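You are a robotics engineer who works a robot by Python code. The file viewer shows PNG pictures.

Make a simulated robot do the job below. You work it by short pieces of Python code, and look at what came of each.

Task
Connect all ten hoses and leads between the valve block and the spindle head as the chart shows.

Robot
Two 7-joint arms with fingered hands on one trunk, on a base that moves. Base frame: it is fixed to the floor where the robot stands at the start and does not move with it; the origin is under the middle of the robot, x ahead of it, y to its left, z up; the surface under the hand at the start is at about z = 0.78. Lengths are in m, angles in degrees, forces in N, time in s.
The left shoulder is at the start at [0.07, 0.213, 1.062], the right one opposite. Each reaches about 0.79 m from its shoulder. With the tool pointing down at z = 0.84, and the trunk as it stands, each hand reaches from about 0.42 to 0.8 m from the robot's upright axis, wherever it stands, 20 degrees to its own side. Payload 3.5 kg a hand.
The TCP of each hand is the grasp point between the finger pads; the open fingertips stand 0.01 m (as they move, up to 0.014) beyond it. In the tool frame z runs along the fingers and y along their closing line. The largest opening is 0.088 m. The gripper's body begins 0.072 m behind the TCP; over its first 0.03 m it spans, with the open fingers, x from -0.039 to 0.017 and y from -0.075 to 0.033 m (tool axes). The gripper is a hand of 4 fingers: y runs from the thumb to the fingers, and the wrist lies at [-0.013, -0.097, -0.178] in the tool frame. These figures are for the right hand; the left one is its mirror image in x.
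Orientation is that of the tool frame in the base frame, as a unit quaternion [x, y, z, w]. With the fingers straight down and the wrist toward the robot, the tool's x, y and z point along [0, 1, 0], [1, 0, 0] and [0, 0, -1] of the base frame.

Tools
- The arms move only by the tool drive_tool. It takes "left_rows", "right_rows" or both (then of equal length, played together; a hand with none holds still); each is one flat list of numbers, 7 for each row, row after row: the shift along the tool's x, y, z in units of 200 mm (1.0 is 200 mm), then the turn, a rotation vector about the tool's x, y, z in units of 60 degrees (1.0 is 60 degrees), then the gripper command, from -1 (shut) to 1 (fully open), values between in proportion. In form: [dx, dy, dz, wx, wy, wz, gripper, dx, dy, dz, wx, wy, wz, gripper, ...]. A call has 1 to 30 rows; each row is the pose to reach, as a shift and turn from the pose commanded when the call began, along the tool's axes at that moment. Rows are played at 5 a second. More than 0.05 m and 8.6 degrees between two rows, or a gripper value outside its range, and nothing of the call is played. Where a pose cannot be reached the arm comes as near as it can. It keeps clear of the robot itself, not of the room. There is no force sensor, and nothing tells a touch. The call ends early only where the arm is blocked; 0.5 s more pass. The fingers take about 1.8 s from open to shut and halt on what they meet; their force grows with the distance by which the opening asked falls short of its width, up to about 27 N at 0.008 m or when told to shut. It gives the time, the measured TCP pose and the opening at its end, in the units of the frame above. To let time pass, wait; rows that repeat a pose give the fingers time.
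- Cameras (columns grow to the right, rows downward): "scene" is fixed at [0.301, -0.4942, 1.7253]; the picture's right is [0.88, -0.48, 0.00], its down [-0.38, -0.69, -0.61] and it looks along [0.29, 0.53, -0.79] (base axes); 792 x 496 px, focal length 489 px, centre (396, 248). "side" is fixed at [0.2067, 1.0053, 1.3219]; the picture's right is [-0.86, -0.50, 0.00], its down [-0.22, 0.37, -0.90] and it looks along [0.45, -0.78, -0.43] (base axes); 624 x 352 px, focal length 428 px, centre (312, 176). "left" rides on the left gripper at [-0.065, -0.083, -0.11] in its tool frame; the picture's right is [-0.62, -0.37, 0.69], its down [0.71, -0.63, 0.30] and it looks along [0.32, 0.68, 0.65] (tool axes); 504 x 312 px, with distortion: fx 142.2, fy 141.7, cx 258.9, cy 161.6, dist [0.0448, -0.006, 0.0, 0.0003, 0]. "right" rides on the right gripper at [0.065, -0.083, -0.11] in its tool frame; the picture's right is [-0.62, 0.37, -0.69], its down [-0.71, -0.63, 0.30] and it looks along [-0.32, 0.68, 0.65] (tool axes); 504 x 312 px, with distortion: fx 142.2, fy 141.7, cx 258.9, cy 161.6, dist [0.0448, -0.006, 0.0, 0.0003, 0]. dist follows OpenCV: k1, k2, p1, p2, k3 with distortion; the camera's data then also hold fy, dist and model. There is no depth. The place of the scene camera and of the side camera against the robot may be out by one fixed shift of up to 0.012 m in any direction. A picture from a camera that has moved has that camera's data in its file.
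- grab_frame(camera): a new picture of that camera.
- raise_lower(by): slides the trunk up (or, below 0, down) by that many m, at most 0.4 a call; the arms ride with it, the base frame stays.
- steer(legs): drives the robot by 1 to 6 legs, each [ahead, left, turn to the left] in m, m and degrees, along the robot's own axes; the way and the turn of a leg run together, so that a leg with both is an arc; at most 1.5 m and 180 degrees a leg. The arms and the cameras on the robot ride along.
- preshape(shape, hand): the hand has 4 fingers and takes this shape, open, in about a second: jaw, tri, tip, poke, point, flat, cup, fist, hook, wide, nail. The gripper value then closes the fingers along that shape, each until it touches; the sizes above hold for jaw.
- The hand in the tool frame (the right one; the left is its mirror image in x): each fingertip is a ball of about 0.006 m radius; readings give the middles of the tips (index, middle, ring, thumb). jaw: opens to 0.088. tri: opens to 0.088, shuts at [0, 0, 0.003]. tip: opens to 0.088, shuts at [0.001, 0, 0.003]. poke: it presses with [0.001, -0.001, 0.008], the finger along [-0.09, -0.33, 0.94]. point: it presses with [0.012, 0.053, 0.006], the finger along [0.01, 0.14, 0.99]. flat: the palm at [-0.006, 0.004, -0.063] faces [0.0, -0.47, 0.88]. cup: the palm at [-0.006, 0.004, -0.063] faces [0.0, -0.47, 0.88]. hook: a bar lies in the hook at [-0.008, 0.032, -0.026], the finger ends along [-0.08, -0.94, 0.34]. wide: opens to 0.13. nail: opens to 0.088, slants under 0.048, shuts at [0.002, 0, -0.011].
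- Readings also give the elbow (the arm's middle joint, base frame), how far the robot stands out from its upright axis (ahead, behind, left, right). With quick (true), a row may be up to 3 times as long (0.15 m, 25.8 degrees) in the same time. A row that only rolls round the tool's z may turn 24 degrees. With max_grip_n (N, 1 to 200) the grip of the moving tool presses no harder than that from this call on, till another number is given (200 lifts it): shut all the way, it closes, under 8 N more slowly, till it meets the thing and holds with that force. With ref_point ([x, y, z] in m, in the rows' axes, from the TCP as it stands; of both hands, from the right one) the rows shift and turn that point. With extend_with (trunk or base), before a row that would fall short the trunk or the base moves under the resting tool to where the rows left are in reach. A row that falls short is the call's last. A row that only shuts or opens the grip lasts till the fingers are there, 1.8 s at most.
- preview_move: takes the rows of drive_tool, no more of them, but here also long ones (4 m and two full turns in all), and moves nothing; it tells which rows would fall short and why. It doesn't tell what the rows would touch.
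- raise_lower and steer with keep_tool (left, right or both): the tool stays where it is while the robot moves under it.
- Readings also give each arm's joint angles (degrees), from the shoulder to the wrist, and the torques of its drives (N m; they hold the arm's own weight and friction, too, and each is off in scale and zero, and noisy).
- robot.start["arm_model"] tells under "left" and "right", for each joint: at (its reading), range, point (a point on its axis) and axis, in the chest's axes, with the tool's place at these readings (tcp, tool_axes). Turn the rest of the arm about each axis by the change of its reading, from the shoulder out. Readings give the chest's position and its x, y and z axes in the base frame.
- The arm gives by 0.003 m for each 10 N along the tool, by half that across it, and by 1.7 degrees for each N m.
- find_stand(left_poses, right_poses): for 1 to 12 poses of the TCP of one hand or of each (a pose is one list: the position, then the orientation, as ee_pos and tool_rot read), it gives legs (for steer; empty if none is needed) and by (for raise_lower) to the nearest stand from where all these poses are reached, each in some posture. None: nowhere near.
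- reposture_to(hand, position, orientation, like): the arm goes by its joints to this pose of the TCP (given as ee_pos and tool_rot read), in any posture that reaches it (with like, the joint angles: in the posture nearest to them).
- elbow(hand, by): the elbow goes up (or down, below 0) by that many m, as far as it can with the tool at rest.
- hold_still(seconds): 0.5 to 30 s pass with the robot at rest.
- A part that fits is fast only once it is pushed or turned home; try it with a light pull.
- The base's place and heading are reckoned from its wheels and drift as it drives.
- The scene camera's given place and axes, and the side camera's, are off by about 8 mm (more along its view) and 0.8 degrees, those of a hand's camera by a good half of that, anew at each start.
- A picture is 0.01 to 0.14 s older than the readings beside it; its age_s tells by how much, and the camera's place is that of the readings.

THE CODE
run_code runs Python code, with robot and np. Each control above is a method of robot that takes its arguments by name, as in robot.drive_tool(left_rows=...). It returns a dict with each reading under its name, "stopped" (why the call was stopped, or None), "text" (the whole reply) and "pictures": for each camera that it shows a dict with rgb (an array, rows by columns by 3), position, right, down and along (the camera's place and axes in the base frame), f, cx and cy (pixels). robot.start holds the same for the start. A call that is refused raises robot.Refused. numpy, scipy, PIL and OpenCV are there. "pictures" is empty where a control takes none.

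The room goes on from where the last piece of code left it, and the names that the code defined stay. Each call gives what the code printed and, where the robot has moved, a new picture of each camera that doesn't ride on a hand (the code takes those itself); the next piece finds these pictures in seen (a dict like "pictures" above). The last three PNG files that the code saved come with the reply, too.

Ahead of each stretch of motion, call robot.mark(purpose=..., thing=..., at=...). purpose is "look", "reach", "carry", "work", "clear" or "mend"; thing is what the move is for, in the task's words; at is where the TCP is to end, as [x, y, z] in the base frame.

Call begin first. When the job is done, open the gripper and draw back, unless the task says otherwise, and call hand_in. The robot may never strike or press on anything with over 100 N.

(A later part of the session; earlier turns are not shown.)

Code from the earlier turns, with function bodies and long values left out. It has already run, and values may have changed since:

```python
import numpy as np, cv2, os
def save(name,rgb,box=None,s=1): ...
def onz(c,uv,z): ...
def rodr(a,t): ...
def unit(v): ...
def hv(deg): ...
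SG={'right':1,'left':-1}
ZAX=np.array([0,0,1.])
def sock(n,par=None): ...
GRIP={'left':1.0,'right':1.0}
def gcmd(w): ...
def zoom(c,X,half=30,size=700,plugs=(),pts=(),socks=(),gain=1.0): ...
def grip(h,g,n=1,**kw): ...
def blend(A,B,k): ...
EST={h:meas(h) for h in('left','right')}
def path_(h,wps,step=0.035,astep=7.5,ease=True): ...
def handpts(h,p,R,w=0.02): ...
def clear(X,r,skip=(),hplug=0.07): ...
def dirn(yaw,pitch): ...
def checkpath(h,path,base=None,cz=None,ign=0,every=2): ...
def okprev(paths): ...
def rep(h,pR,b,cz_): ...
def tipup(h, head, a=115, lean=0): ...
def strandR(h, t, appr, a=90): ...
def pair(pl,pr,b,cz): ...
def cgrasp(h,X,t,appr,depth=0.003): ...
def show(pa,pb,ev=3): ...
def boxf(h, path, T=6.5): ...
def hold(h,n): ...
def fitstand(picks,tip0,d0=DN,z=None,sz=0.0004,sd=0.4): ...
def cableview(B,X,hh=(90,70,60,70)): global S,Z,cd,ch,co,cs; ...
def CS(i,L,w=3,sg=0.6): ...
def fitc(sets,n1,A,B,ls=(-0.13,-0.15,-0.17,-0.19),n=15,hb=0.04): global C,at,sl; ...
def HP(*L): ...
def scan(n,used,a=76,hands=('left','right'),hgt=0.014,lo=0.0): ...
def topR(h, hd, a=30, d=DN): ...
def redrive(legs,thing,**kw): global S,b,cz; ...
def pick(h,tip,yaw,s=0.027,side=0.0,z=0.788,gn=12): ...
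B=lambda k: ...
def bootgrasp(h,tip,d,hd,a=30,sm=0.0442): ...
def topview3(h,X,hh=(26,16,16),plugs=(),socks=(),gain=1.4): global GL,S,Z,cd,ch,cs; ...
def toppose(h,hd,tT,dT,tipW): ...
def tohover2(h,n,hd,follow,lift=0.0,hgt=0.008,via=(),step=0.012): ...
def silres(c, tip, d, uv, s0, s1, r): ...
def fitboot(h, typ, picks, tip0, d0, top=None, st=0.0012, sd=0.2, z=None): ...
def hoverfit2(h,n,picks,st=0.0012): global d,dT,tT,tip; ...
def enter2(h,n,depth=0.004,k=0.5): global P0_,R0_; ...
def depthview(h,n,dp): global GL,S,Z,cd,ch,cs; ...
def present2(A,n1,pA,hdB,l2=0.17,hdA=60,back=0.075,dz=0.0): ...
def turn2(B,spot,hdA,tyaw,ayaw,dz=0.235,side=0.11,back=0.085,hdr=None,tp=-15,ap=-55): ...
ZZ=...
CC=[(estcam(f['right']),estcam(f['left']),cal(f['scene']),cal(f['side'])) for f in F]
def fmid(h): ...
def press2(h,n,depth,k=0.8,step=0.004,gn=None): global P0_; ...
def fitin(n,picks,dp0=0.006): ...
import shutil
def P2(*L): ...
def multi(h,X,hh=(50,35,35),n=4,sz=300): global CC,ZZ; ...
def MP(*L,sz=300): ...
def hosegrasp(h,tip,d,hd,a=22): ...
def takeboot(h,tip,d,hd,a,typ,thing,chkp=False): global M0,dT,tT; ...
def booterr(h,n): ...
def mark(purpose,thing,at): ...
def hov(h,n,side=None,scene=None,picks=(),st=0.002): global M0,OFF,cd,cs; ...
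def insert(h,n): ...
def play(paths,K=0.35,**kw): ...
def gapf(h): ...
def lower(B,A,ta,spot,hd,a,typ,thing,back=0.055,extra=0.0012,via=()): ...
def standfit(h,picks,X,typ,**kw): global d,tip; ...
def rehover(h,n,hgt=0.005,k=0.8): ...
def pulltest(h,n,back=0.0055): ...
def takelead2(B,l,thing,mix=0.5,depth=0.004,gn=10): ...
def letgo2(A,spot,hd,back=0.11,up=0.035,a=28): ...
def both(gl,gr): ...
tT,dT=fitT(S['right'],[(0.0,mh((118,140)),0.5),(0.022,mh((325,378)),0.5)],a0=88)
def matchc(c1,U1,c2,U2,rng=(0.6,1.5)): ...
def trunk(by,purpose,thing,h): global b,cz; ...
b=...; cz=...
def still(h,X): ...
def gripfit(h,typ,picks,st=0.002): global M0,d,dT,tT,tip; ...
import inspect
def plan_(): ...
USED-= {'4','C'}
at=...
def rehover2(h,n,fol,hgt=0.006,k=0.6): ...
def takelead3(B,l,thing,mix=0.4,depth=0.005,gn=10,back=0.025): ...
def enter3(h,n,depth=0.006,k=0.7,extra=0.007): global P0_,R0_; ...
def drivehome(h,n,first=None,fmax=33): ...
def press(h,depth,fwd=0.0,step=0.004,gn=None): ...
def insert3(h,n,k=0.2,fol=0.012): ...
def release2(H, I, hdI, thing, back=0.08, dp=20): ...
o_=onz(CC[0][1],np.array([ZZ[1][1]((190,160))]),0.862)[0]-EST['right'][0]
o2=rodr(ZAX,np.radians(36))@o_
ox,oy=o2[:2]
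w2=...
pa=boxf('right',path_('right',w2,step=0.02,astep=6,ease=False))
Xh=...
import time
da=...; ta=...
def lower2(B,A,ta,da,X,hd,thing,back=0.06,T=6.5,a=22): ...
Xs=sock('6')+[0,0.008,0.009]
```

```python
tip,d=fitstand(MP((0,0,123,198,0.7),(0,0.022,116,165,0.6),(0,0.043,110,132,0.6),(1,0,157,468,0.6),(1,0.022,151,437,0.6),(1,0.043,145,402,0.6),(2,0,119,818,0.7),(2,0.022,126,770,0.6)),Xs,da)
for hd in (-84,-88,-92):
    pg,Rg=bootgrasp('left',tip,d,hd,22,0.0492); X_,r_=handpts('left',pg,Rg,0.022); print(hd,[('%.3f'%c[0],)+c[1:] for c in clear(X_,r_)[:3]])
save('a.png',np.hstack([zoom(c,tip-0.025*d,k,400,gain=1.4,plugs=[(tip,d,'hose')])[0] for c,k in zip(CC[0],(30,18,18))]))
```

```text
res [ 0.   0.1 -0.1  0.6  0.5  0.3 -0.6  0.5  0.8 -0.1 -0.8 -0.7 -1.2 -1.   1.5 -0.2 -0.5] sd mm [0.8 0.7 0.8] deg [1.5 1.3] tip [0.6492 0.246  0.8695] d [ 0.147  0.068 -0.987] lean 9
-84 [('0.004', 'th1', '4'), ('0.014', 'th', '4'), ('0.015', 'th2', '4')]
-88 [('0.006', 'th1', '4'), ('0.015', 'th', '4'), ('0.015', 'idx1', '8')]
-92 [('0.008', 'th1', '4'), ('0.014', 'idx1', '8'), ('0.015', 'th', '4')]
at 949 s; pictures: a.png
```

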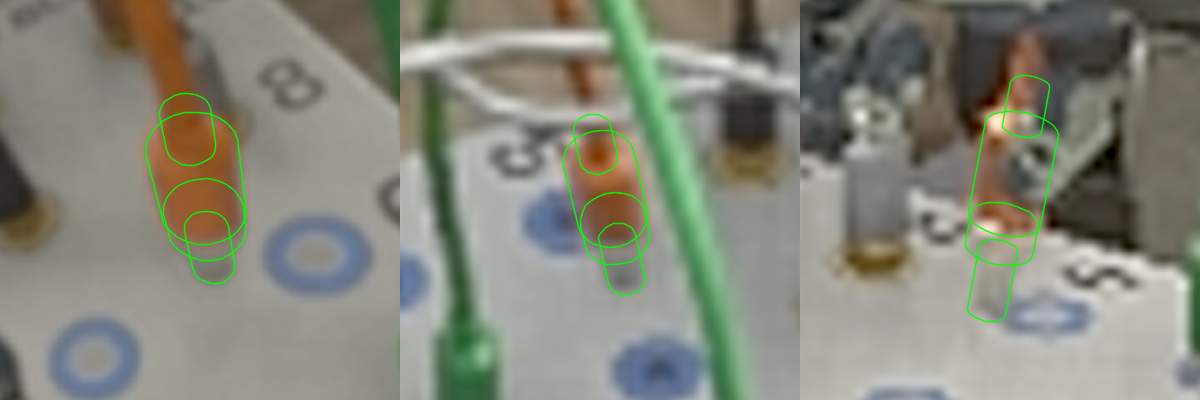

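```python
takeboot('left',tip,d,-88,22,'hose','orange hose plug for socket 6'); print(gapf('left'))
```

```text
left at [0.6409 0.2445 0.9232] err mm [-0.2  1.1 -0.4] deg [ 0.  -0.2  0. ] open 0.0186 q [ 78  60  97 118  46  34 -42] t 950.5
left open 0.003 tips [[-0.0067, 0.0072, 0.0031], [-0.0003, -0.008, 0.0014]] t 952.2
[[-0.0067, 0.0072, 0.0031], [0.0077, 0.0048, 0.0021], [0.0211, -0.006, -0.0504], [-0.0003, -0.008, 0.0014]]
loc left ['3', '5', 'E'] shift mm [0.7 0.9 0.2] deg [ 0.05 -0.02 -0.03] rms px 0.03
14.0
at 952 s; pictures: scene, side, a.png
```

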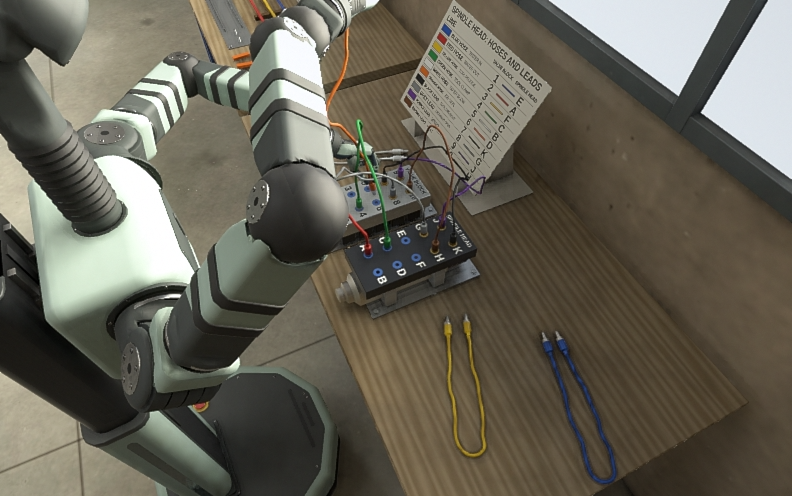

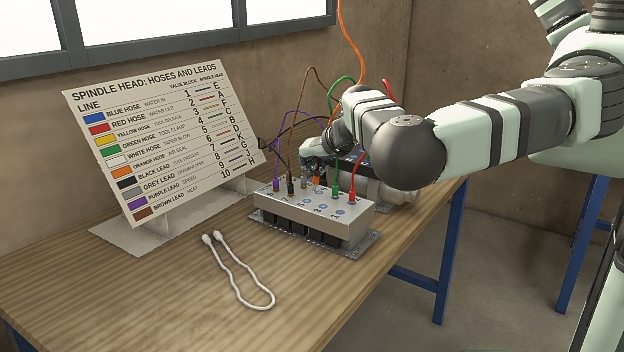

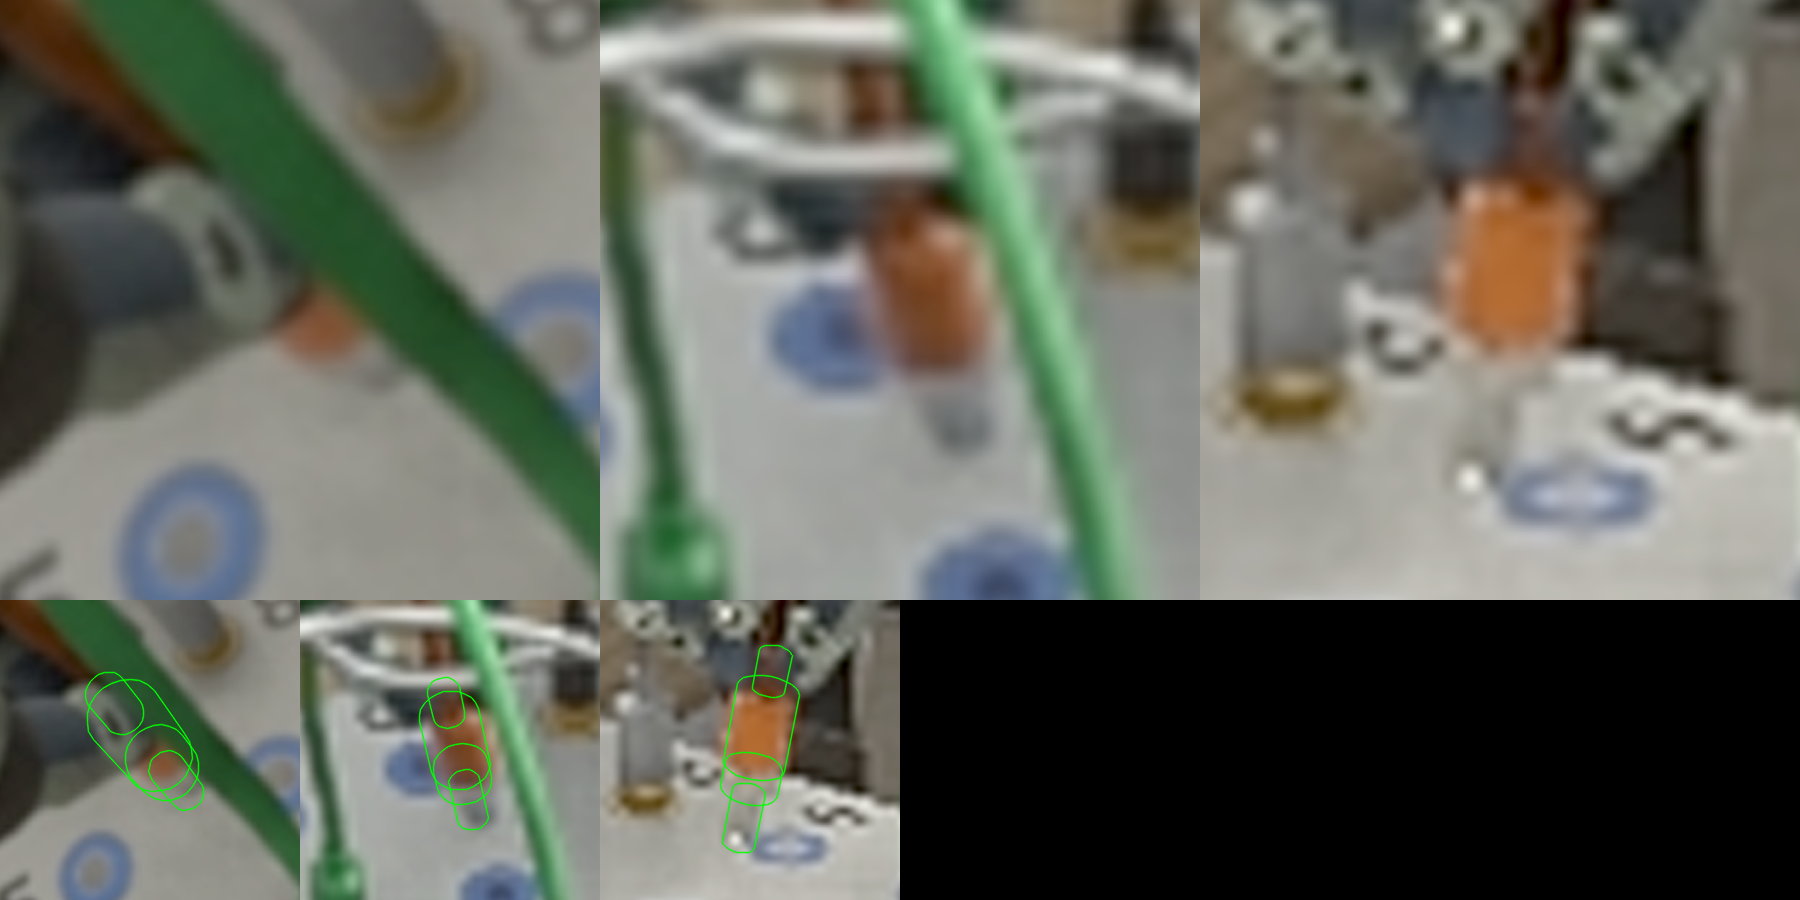

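```python
gripfit('left','hose',[(0,0.022,322,298,1.0),(0,0,385,365,1.0),(1,0,962,432,0.6),(1,0.022,935,330,0.6),(1,0.043,912,230,0.7),(2,0,1478,485,0.8),(2,0.022,1507,335,0.5),(2,0.043,1526,190,0.6)])
pH_,RH_=toppose('left',-88,tT,dT,sock('6')+[0,0,0.006]); dl=pH_-EST['left'][0]; print(dl,rep('left',(pH_,RH_),b,cz))
tohover2('left','6',-88,dl+[0.035,0.0,-0.004],hgt=0.006)
```

```text
res [ 0.7 -0.1 -0.7  0.  -0.4  0.3 -0.3  0.2  0.1  0.9 -0.2  0.4 -0.7 -0.  -0.3 -0.1 -0.5 -0.5  0.4 -0.7] sd mm [0.8 0.9 0.7] deg [1.8 1.8] d [ 0.167  0.018 -0.986]
tipT [17.3  1.  52.7] [0.33 0.02 0.94]
[ 0.0047 -0.0168 -0.0018] m32 0.000 idx1/8
left at [0.6467 0.2283 0.9229] err mm [0.5 1.2 1. ] deg [ 0.1 -0.2 -0.1] open 0.0004 q [ 83  52  98 110  58  25 -33] t 953.9
right at [0.6563 0.2073 1.3975] err mm [-0.4 -0.2 -0.3] deg [-0.   0.1 -0. ] open 0.0123 q [138  17  80  90  28  17  47] t 953.9
loc left ['3', '5', 'E'] shift mm [ 0.4 -0.1  0.2] deg [ 0.02 -0.02 -0.1 ] rms px 0.05
[[-0.008, 0.0058, 0.0034], [0.0069, 0.006, 0.0033], [0.0214, -0.0049, -0.048], [0.0011, -0.0082, 0.0035]]
at 954 s; pictures: scene, side, a.png
```

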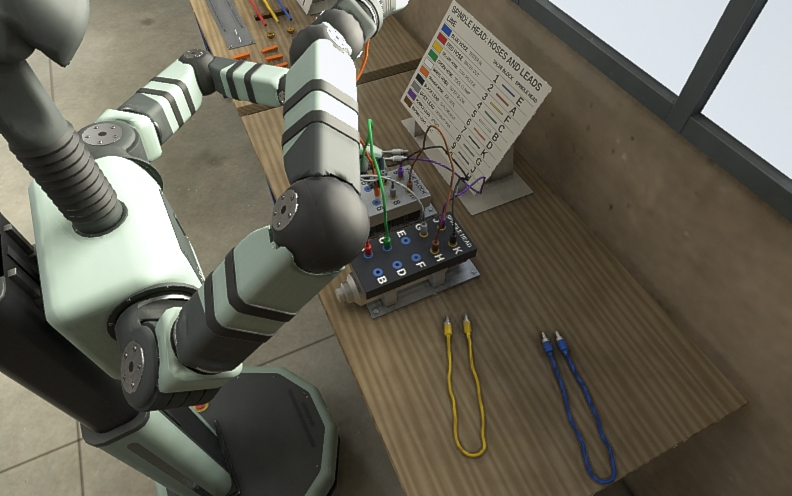

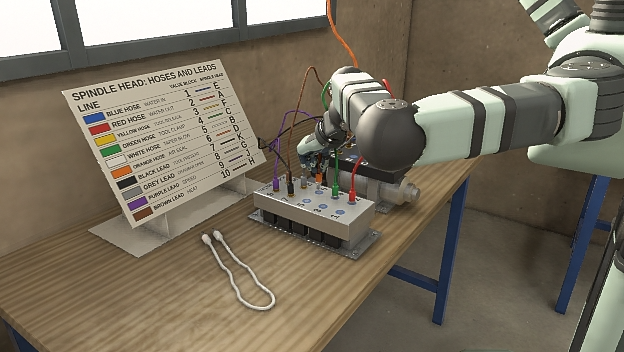

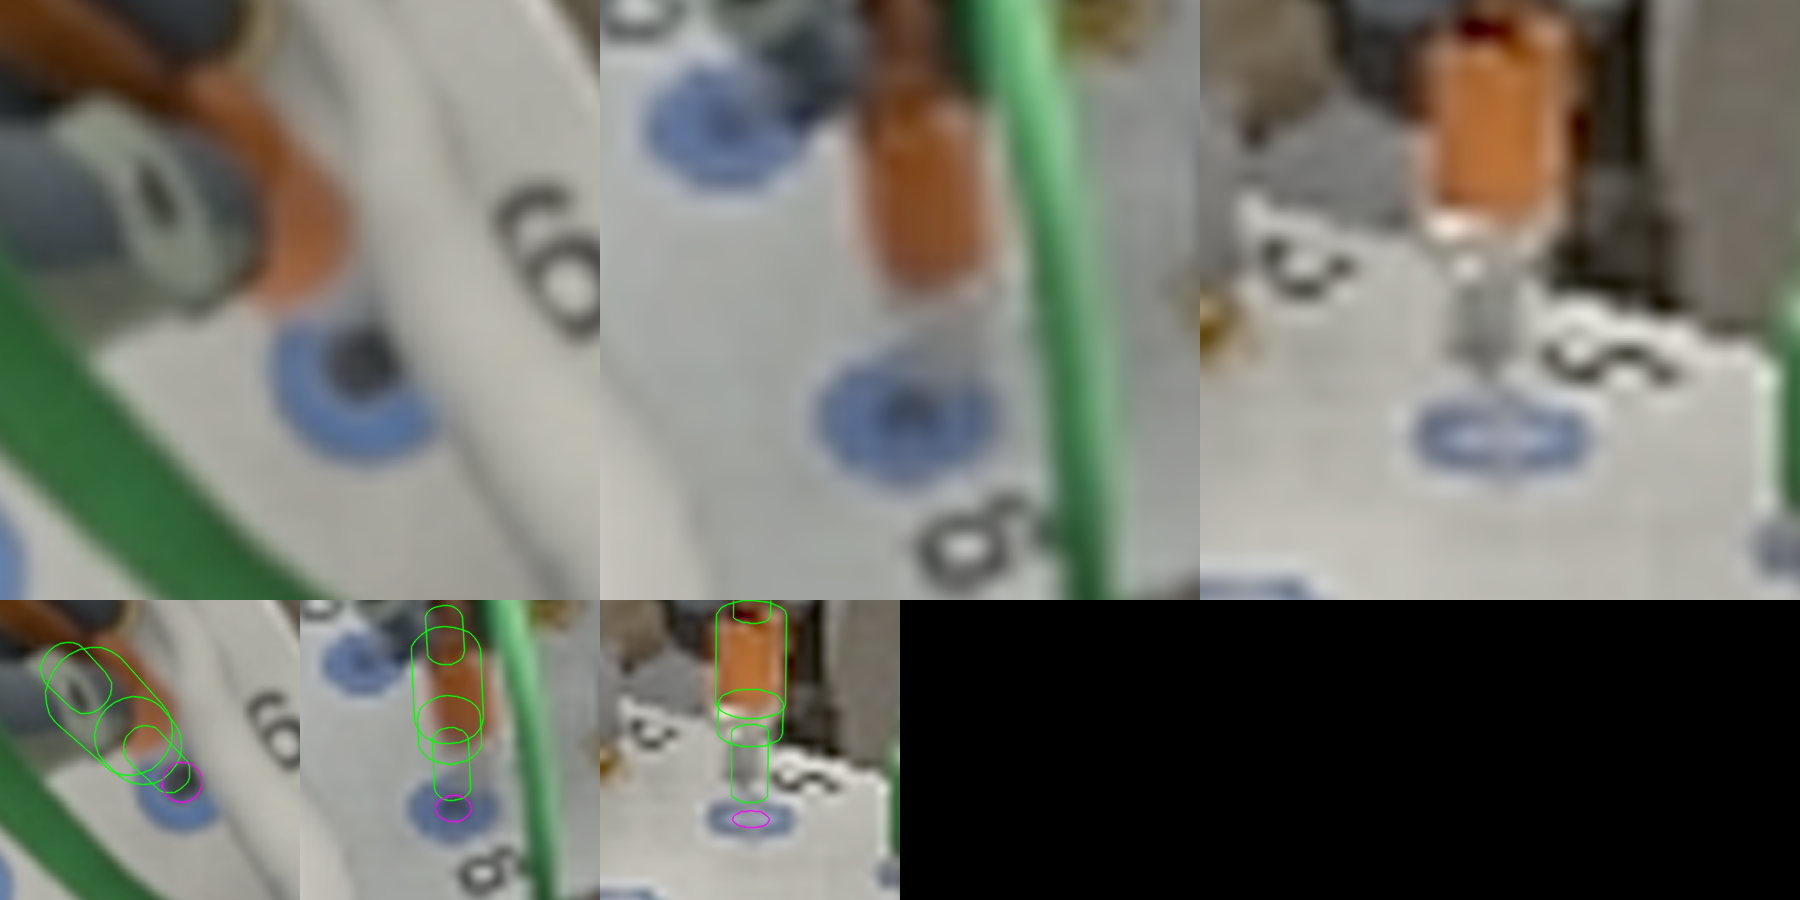

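```python
hov('left','6',side=(1502,438),scene=(907,415),picks=[(0,'s',275,118,0.5),(0,'s',330,182,0.5),(0,0.022,283,240,0.7),(1,0,942,368,0.8),(1,0.022,928,248,0.6),(1,0.043,915,125,0.8),(2,0,1484,362,0.6),(2,0.022,1493,200,0.6),(2,0.043,1500,45,0.8)])
insert3('left','6')
```

```text
res [-0.1 -0.5 -0.5  0.   0.2 -0.7 -0.8 -0.1  0.1  0.8 -0.3 -0.2 -0.6 -0.7  0.   1.   0.1  0.   0.3 -0.9] sd mm [1.  1.  0.7] deg [2.  1.9] d [ 0.063 -0.028 -0.998]
offset mm [ 3.6 -2.3  5.7] tipT [15.   3.9 54.3] dT [0.3  0.08 0.95]
left at [0.6434 0.2288 0.911 ] err mm [-0.5 -0.5  0.2] deg [ 0.  -0.1  0.1] open 0.0005 q [ 82  52  97 110  57  26 -34] t 955.4
right at [0.6532 0.2099 1.3859] err mm [-0.4  0.4 -0.2] deg [-0.   0.   0.1] open 0.0122 q [137  17  79  92  28  19  48] t 955.4
force [-0.1 -0.3 -2.2] [[-8.0, 5.8, 3.4], [6.9, 6.0, 3.3], [1.1, -8.2, 3.5]]
loc left ['3', 'E'] shift mm [-0.4 -0.7  0.9] deg [-0.01 -0.01 -0.06] rms px 0.04
[-3.0662 -0.2884 -6.3648]
cmd 18 force [-0.8  0.  -6.2] depth [-0.6 -0.2 14.1] open 0.001 [[-8.0, 5.8, 3.4], [7.9, 4.9, 2.6], [1.1, -8.2, 3.5]] t 956.9
   boot off / tip depth mm [  0.3   1.  -14.6]
cmd 25 force [-0.4 -1.3 -7.5] depth [-0.2 -0.1 19.7] open 0.0014 [[-8.0, 5.8, 3.4], [8.1, 3.1, -0.4], [0.5, -9.3, 3.0]] t 957.8
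   boot off / tip depth mm [ -1.4   0.1 -19.1]
cmd 32 force [  1.1  -2.8 -14.9] depth [-0.1 -0.1 22.5] open 0.0017 [[-7.9, 5.6, 2.3], [8.1, 2.9, -1.4], [-0.4, -10.2, 3.5]] t 958.5
   boot off / tip depth mm [ -0.8  -0.3 -21.5]
cmd 39 force [  3.6  -2.1 -23. ] depth [-0.6  0.3 22.4] open 0.0021 [[-7.9, 5.6, 2.3], [8.3, 1.0, -1.1], [0.0, -11.0, 2.6]] t 959.0
   boot off / tip depth mm [ -0.6  -0.1 -21.1]
bottomed
at 959 s; pictures: scene, side, c.png, a.png
```

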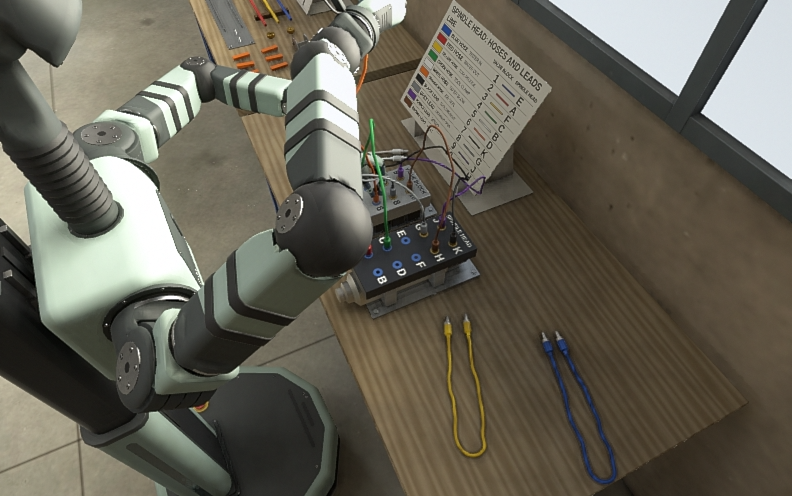

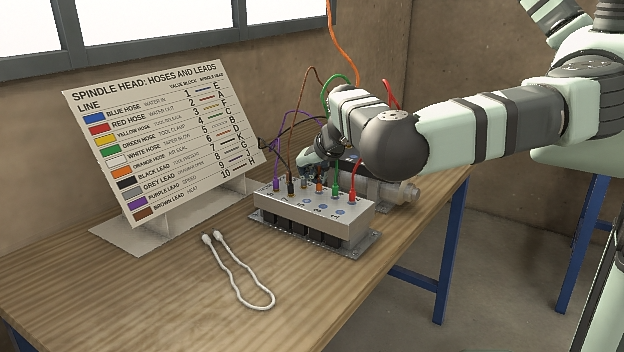

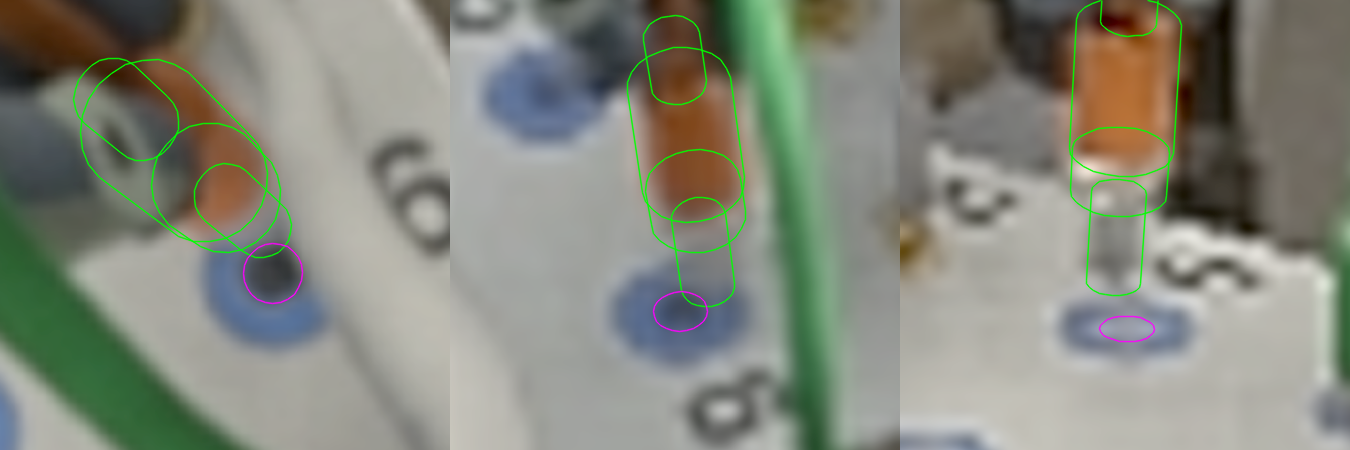

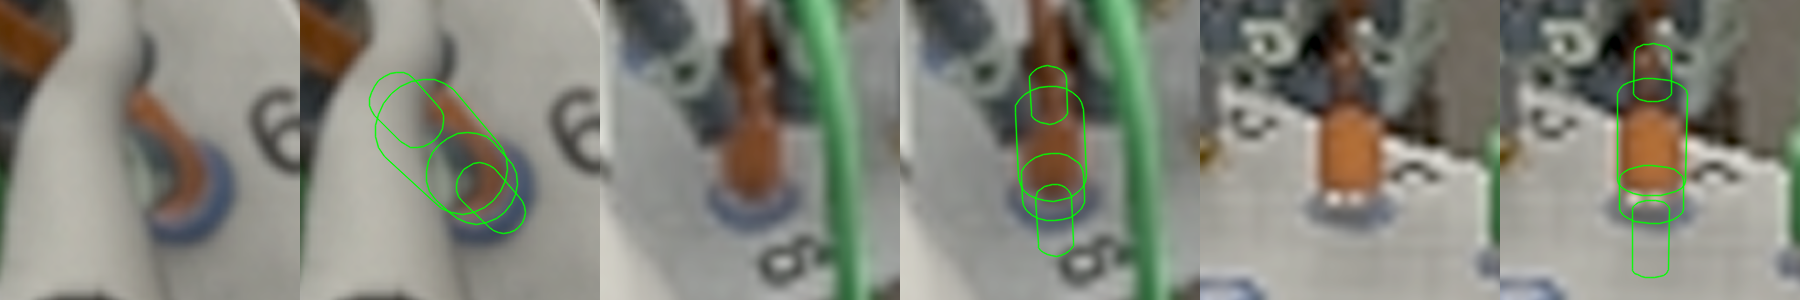

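```python
pulltest('left','6',back=0.0075); print(gapf('right'))
def present3(A,n1,pA,hdB,l2=0.21,hdA=60,back=0.085,out=0.075):
    B='left' if A=='right' else 'right'; sB=SG[B]; bo=sock(n1)+[0,0,0.04]; u=unit(pA-bo); t=unit(u+[0,0,0.2])
    X=pA-l2*unit(u+[0,0,0.3]); Rg=strandR(B,t,dirn(55*sB,-33)); pre=X-back*Rg[:,2]
    pB,RB=EST[B]; p1=pB-out*hv(hdB)+[0,0,0.03]; mid=np.array([0.5*(p1[0]+pre[0]),0.8*p1[1]+0.2*pre[1],0.25*p1[2]+0.75*pre[2]])
    pb=path_(B,[(p1,RB,None),(mid,blend((pB,RB),(pB,Rg),0.6)[1],None),(pre,Rg,gcmd(0.045))],step=0.03,astep=7)
    p,R=EST[A]; pm=0.5*(p+pA); pm=bo+unit(pm-bo)*0.5*(np.linalg.norm(p-bo)+np.linalg.norm(pA-bo))
    pa=hold(A,3)+boxf(A,path_(A,[(pm,None,None),(pA,tipup(A,-hdA*sB,92),None)],step=0.028,ease=False),4)
    checkpath(B,pb,ign=3); checkpath(A,pa); P={A:pa,B:pb}; show(P['left'],P['right'],5); print([handpts(B,*x[:2])[0][-1].round(2).tolist() for x in pb[::2]])
    return P,X,pre
g0=GRIP['left']; GRIP['left']=gcmd(0.024)
off=np.array([0.05,-0.185,0.47]); print(np.linalg.norm(off-[0,0,0.04]))
P,X,pre=present3('right','6',sock('6')+off,-88); print(X,pre,okprev(P)); GRIP['left']=g0
```

```text
cmd 14 force [0.2 0.6 2.1] depth [ 0.7  0.6 15. ] open 0.0003 [[-7.9, 5.6, 2.3], [7.6, 5.8, 3.1], [1.0, -9.5, 3.6]] t 960.3
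[ -0.0429  -0.538  -15.2772]
21.8
0.47077064479425645
left rows 15 min margin 10 ikerr 0.000 closest 0.004 ('idx1', '8', 0)
right rows 13 min margin 36 ikerr 0.000 closest 0.244 ('mid', 'chart', 12)
0 [0.648 0.24  0.905] [0.654 0.209 1.374] d 0.470 L m34 e0.000 R m33 e0.000 gap 0.235 j5/th1
5 [0.643 0.299 0.994] [0.663 0.172 1.369] d 0.396 L m28 e0.000 R m32 e0.000 gap 0.252 cam/th1
10 [0.639 0.258 1.125] [0.692 0.058 1.338] d 0.297 L m17 e0.000 R m30 e0.000 gap 0.243 cam/th1
14 [0.635 0.173 1.159] [0.696 0.041 1.33 ] d 0.225 L m9 e0.000 R m30 e0.000 gap 0.193 idx/th
[[0.56, 0.21, 1.04], [0.56, 0.26, 1.06], [0.55, 0.28, 1.1], [0.54, 0.29, 1.15], [0.53, 0.29, 1.2], [0.52, 0.27, 1.24], [0.51, 0.23, 1.25], [0.5, 0.2, 1.25]]
[0.6789 0.1057 1.1314] [0.6349 0.1729 1.1593] True
at 960 s; pictures: scene, side, a.png
```

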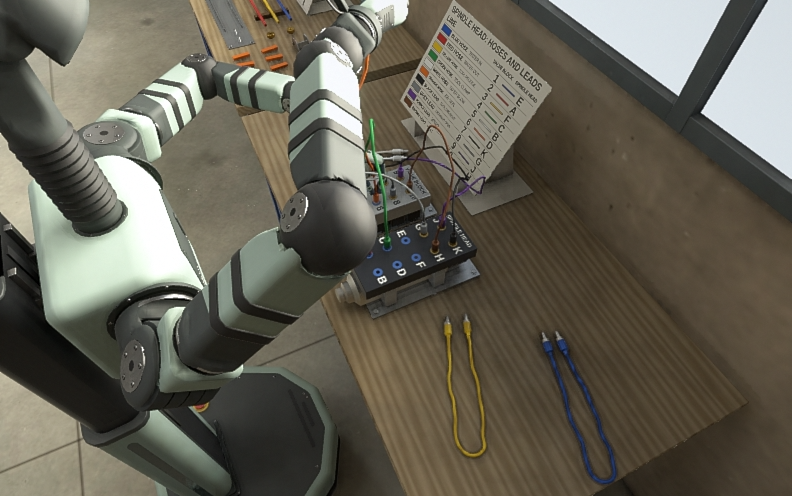

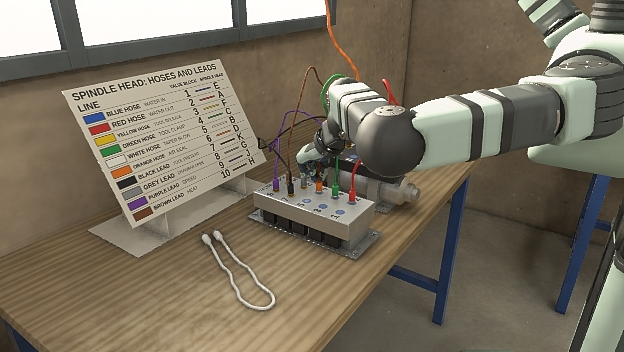

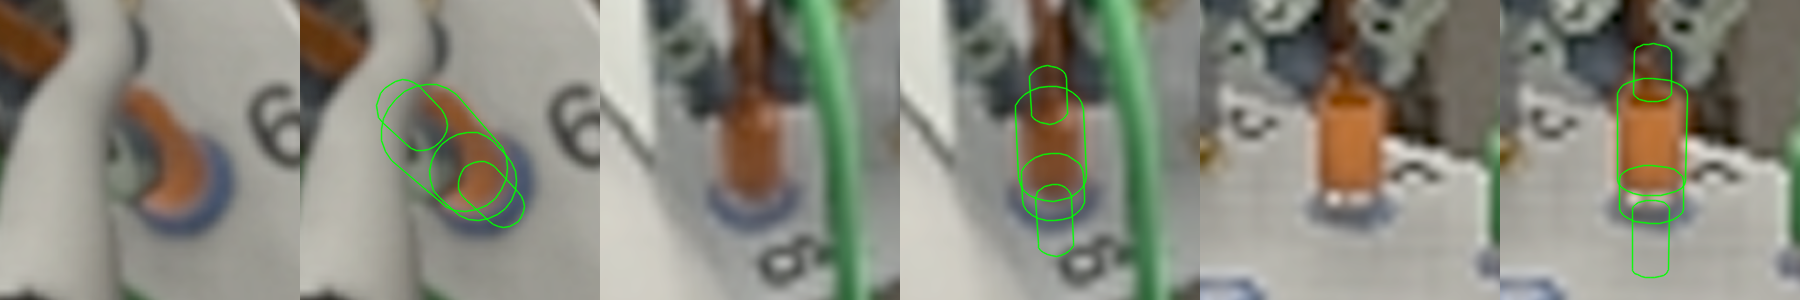

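```python
USED.add('6')
src=inspect.getsource(present3).replace("pre=X-back*Rg[:,2]","pre=X-back*Rg[:,2]+[0,0,0.012]").replace("0.25*p1[2]+0.75*pre[2]","0.1*p1[2]+0.9*pre[2]"); exec(src)
GRIP['left']=gcmd(0.024); P,X,pre=present3('right','6',sock('6')+off,-88); ok=okprev(P); GRIP['left']=g0
if ok:
    mark('clear','orange hose plug in socket 6',EST['left'][0]); grip('left',gcmd(0.024))
    mark('reach','orange hose, free end',pre); play(P); print(gapf('right')); cableview('left',X,hh=(110,90,70,70))
```

```text
left rows 16 min margin 11 ikerr 0.000 closest 0.004 ('idx1', '8', 0)
right rows 13 min margin 36 ikerr 0.000 closest 0.244 ('mid', 'chart', 12)
0 [0.648 0.241 0.905] [0.654 0.209 1.374] d 0.470 L m34 e0.000 R m33 e0.000 gap 0.235 j5/th1
5 [0.644 0.301 1.001] [0.663 0.172 1.369] d 0.390 L m29 e0.000 R m32 e0.000 gap 0.245 cam/th1
10 [0.64  0.279 1.145] [0.692 0.058 1.338] d 0.298 L m23 e0.000 R m30 e0.000 gap 0.241 cam/th1
15 [0.635 0.173 1.171] [0.696 0.041 1.33 ] d 0.216 L m10 e0.000 R m30 e0.000 gap 0.183 idx/th
[[0.56, 0.21, 1.04], [0.56, 0.26, 1.06], [0.55, 0.28, 1.11], [0.54, 0.29, 1.16], [0.54, 0.29, 1.22], [0.53, 0.29, 1.26], [0.51, 0.26, 1.27], [0.5, 0.21, 1.27]]
left open 0.0239 tips [[-0.0084, 0.0177, 0.0031], [0.0005, -0.0193, 0.0021]] t 961.8
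right at [0.6971 0.0405 1.3314] err mm [ 0.7 -0.7  0.9] deg [-0.  -0.1 -0. ] open 0.0129 q [138  38  70 108  29  30  45] t 965.7
left at [0.6336 0.1718 1.1711] err mm [-1.2 -1.1 -0.2] deg [-0.1  0.1 -0.2] open 0.0434 q [ 95  57 110 134  54  44  24] t 965.7
20.5
at 967 s; pictures: scene, side, a.png
```

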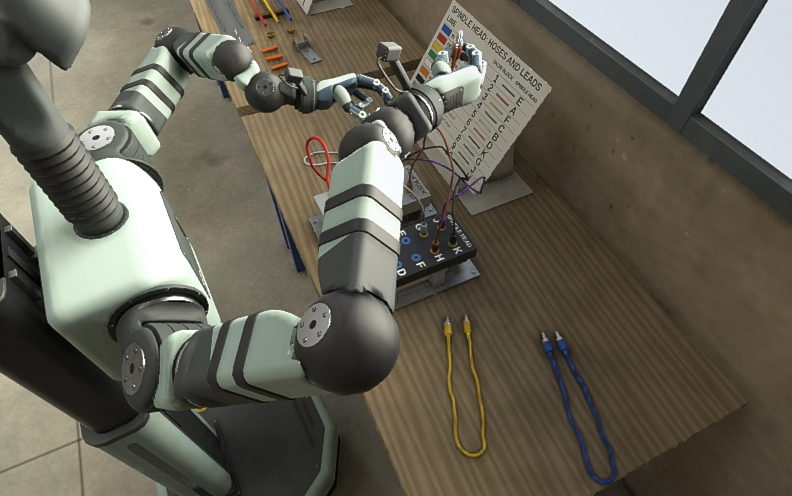

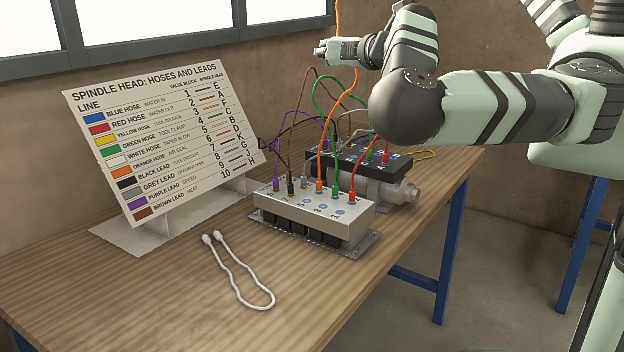

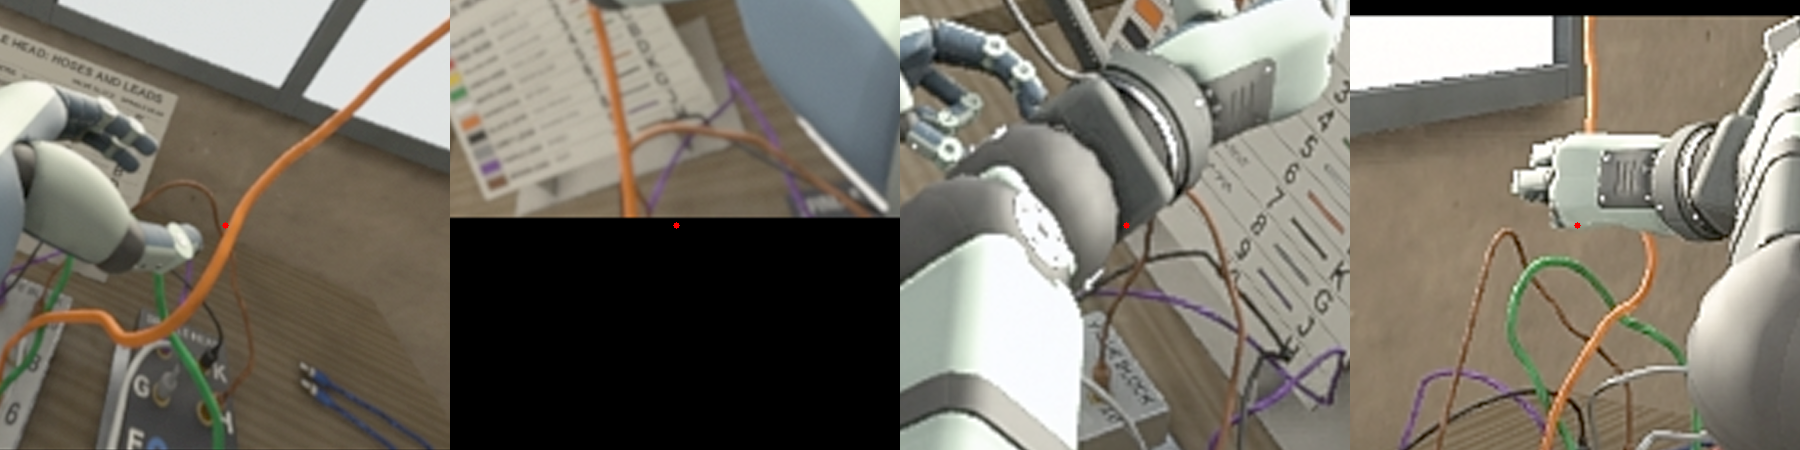

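```python
fitc([CS(0,[(8,350),(45,322),(90,316),(130,338),(175,318),(205,280),(235,225),(270,175),(320,133),(380,80),(440,32)]),CS(1,[(597,25),(610,75),(622,130),(630,195)]),CS(3,[(1591,25),(1592,70),(1592,120)],w=2),CS(3,[(1649,245),(1643,290),(1612,318),(1585,355),(1562,400),(1549,440)],w=2)],'6','right','left',n=15)
```

```text
cable res [ 0.2 -0.3  0.2 -0.3  0.1  0.   0.   0.7  0.7  0.6  0.2 -0.3 -0.2 -0.3 -0.6 -0.6 -1.  -0.8 -0.4 -0.1  0.5 -0.1  0.5 -0.1]
length 0.4973077634089866
-0.13 [0.6754 0.0982 1.1949] [ 0.41 -0.51  0.76] tool [-50.5  -1.1  72.2] [-0.92  0.16  0.36] sd [-0.5 -0.7 -0.9]
-0.15 [0.6661 0.1078 1.1811] [ 0.57 -0.48  0.67] tool [-33.6  -5.4  64.2] [-0.84  0.3   0.45] sd [-1.1 -0.9 -1.5]
-0.17 [0.6525 0.1165 1.1685] [ 0.74 -0.38  0.56] tool [-17.6 -13.7  54.5] [-0.72  0.49  0.49] sd [-2.1 -0.7 -2.4]
-0.19 [0.6369 0.1237 1.1576] [ 0.78 -0.34  0.53] tool [ -3.6 -24.4  44.3] [-0.68  0.54  0.5 ] sd [-2.7 -0.5 -3.1]
at 967 s; pictures: a.png
```

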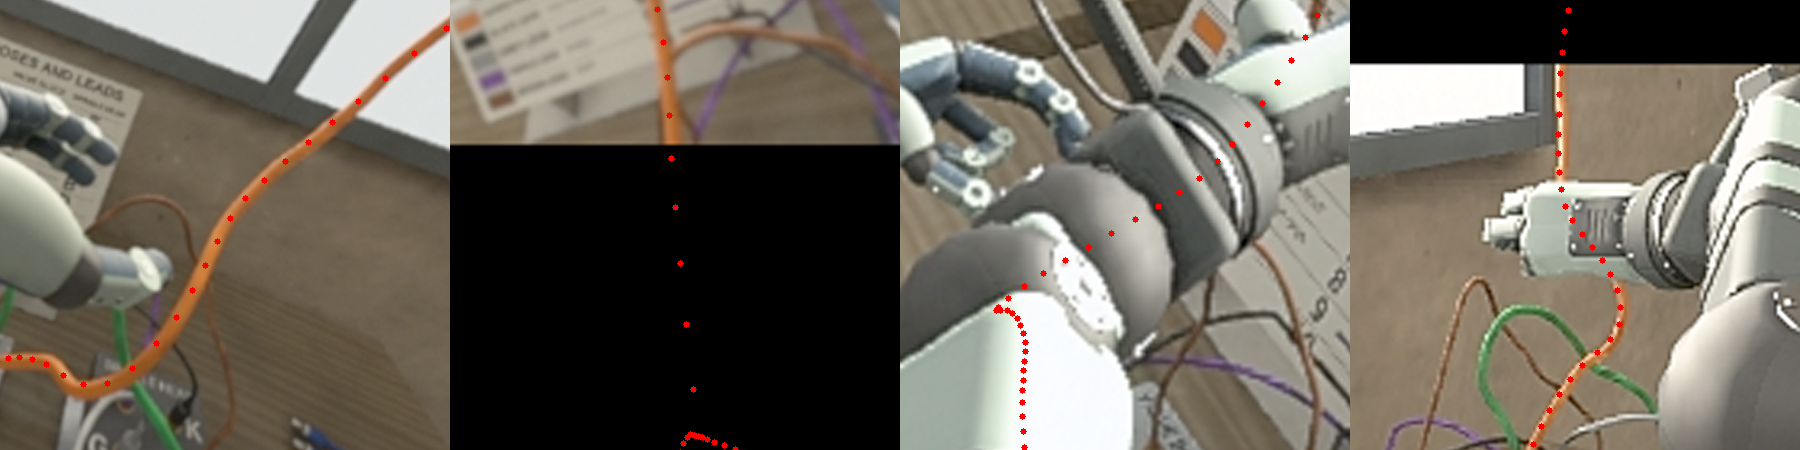

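```python
SETS=[CS(0,[(8,350),(45,322),(90,316),(130,338),(175,318),(205,280),(235,225),(270,175),(320,133),(380,80),(440,32)]),CS(1,[(597,25),(610,75),(622,130),(630,195)]),CS(3,[(1591,25),(1592,70),(1592,120)],w=2),CS(3,[(1649,245),(1643,290),(1612,318),(1585,355),(1562,400),(1549,440)],w=2)]
def prelead(B,l,thing,mix=0.4,back=0.028):
    X=at(l)[0]; t=unit(at(l+0.012)[0]-at(l-0.012)[0]); p,R=EST[B]; t=unit((1-mix)*t+mix*SG[B]*R[:,0]); pgr,Rg=cgrasp(B,X,t,R[:,2],0.005)
    pa=path_(B,[(pgr-back*Rg[:,2],Rg,gcmd(0.042))],step=0.018); o='left' if B=='right' else 'right'; PP={B:(pgr,Rg),o:EST[o]}; print(pair(PP['left'],PP['right'],b,cz)[0])
    if okprev({B:pa}): mark('reach',thing,pgr); play({B:pa}); cableview(B,X,hh=(110,90,70,70))
prelead('left',-0.186,'orange hose, free end',mix=0.5); print(gapf('right'))
```

```text
L m24 e0.000 R m30 e0.000 gap 0.106 cam/th2
left at [0.6302 0.14   1.1732] err mm [-0.1 -0.6 -1.8] deg [0.1 0.1 0.2] open 0.043 q [119  39  99 120  81  18  54] t 970.9
21.8
at 972 s; pictures: scene, side, a.png
```

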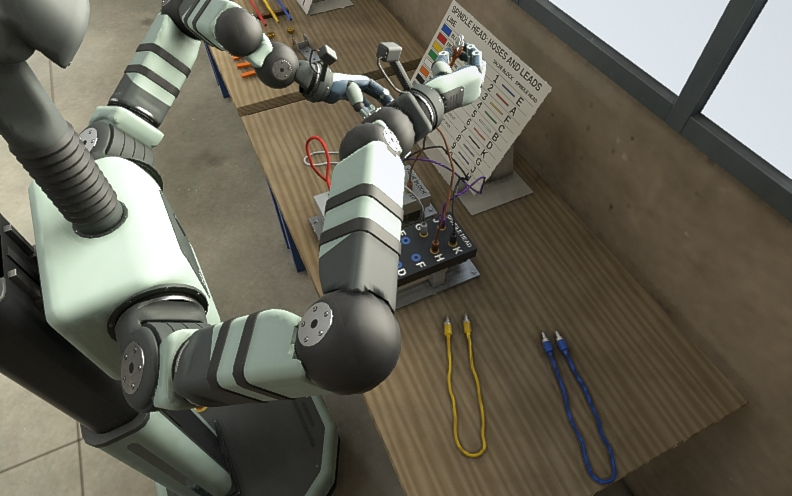

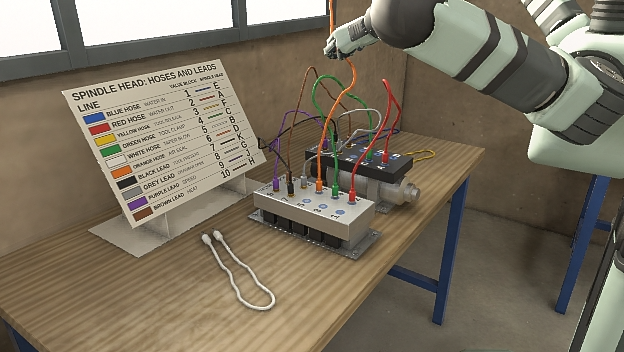

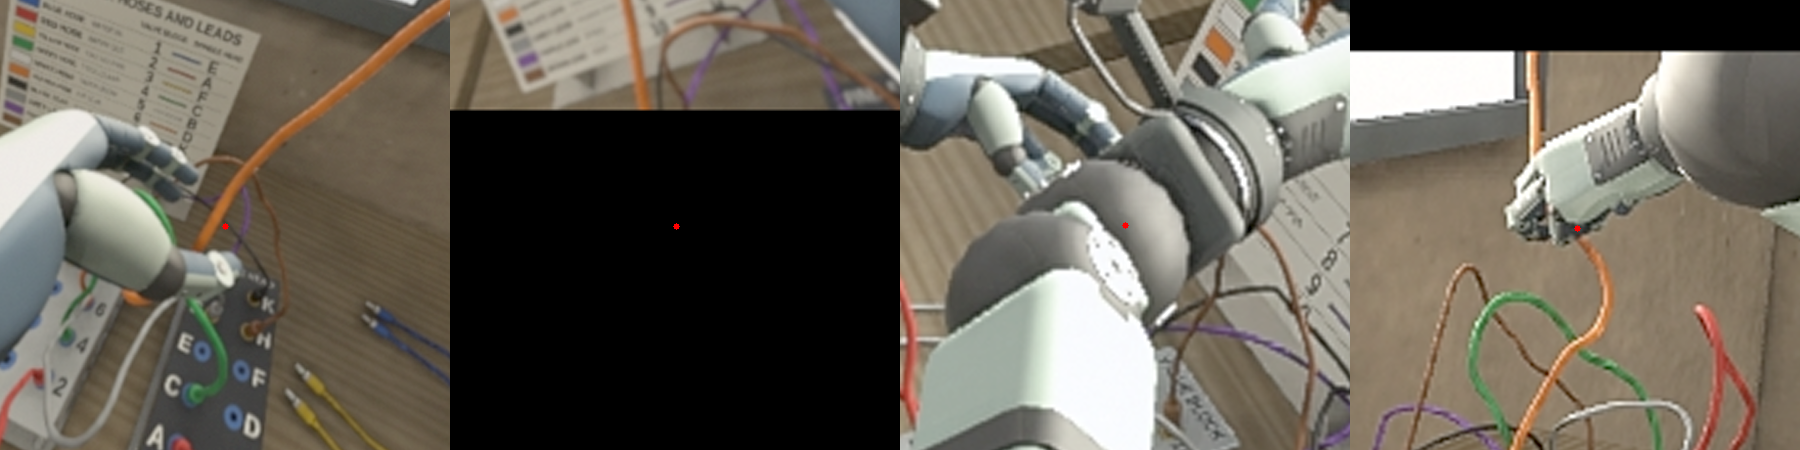

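```python
fitc([CS(0,[(203,238),(222,205),(250,170),(290,132),(340,92),(390,52),(435,15)]),CS(0,[(135,298)],w=0),CS(1,[(630,8),(636,50),(642,100)]),CS(3,[(1534,60),(1536,100),(1536,148)],w=2),CS(3,[(1588,245),(1604,275),(1603,318),(1572,348),(1545,392),(1522,438)],w=2)],'6','right','left',n=15)
shutil.copy('a.png','b.png')
X_,t_,e_=at(-0.186); print(EST['left'][1].T@(X_-EST['left'][0]))
```

```text
cable res [ 0.3 -0.1  0.1  0.5 -0.5 -0.2  0.4 -0.7  0.1 -0.2 -0.3 -0.   0.1  0.1  0.1 -0.6 -0.8  0.9 -0.3  0.9]
length 0.5106026755008473
-0.13 [0.6809 0.1089 1.2028] [ 0.44 -0.45  0.77] tool [-58.3  15.7  27. ] [-1.   -0.06  0.06] sd [ 0.  -0.8 -0.7]
-0.15 [0.6702 0.1177 1.1878] [ 0.61 -0.4   0.69] tool [-38.   15.3  24.8] [-0.98  0.11  0.14] sd [-0.3 -1.2 -1. ]
-0.17 [0.6564 0.1248 1.1749] [ 0.74 -0.3   0.61] tool [-18.5  11.1  21.5] [-0.94  0.29  0.16] sd [-0.7 -1.2 -1.6]
-0.19 [0.6412 0.1295 1.1628] [ 0.77 -0.18  0.61] tool [ 0.1  4.3 18.7] [-0.92  0.38  0.09] sd [-0.7 -1.2 -1.9]
[-0.0045  0.0062  0.0193]
at 972 s; pictures: a.png, b.png
```

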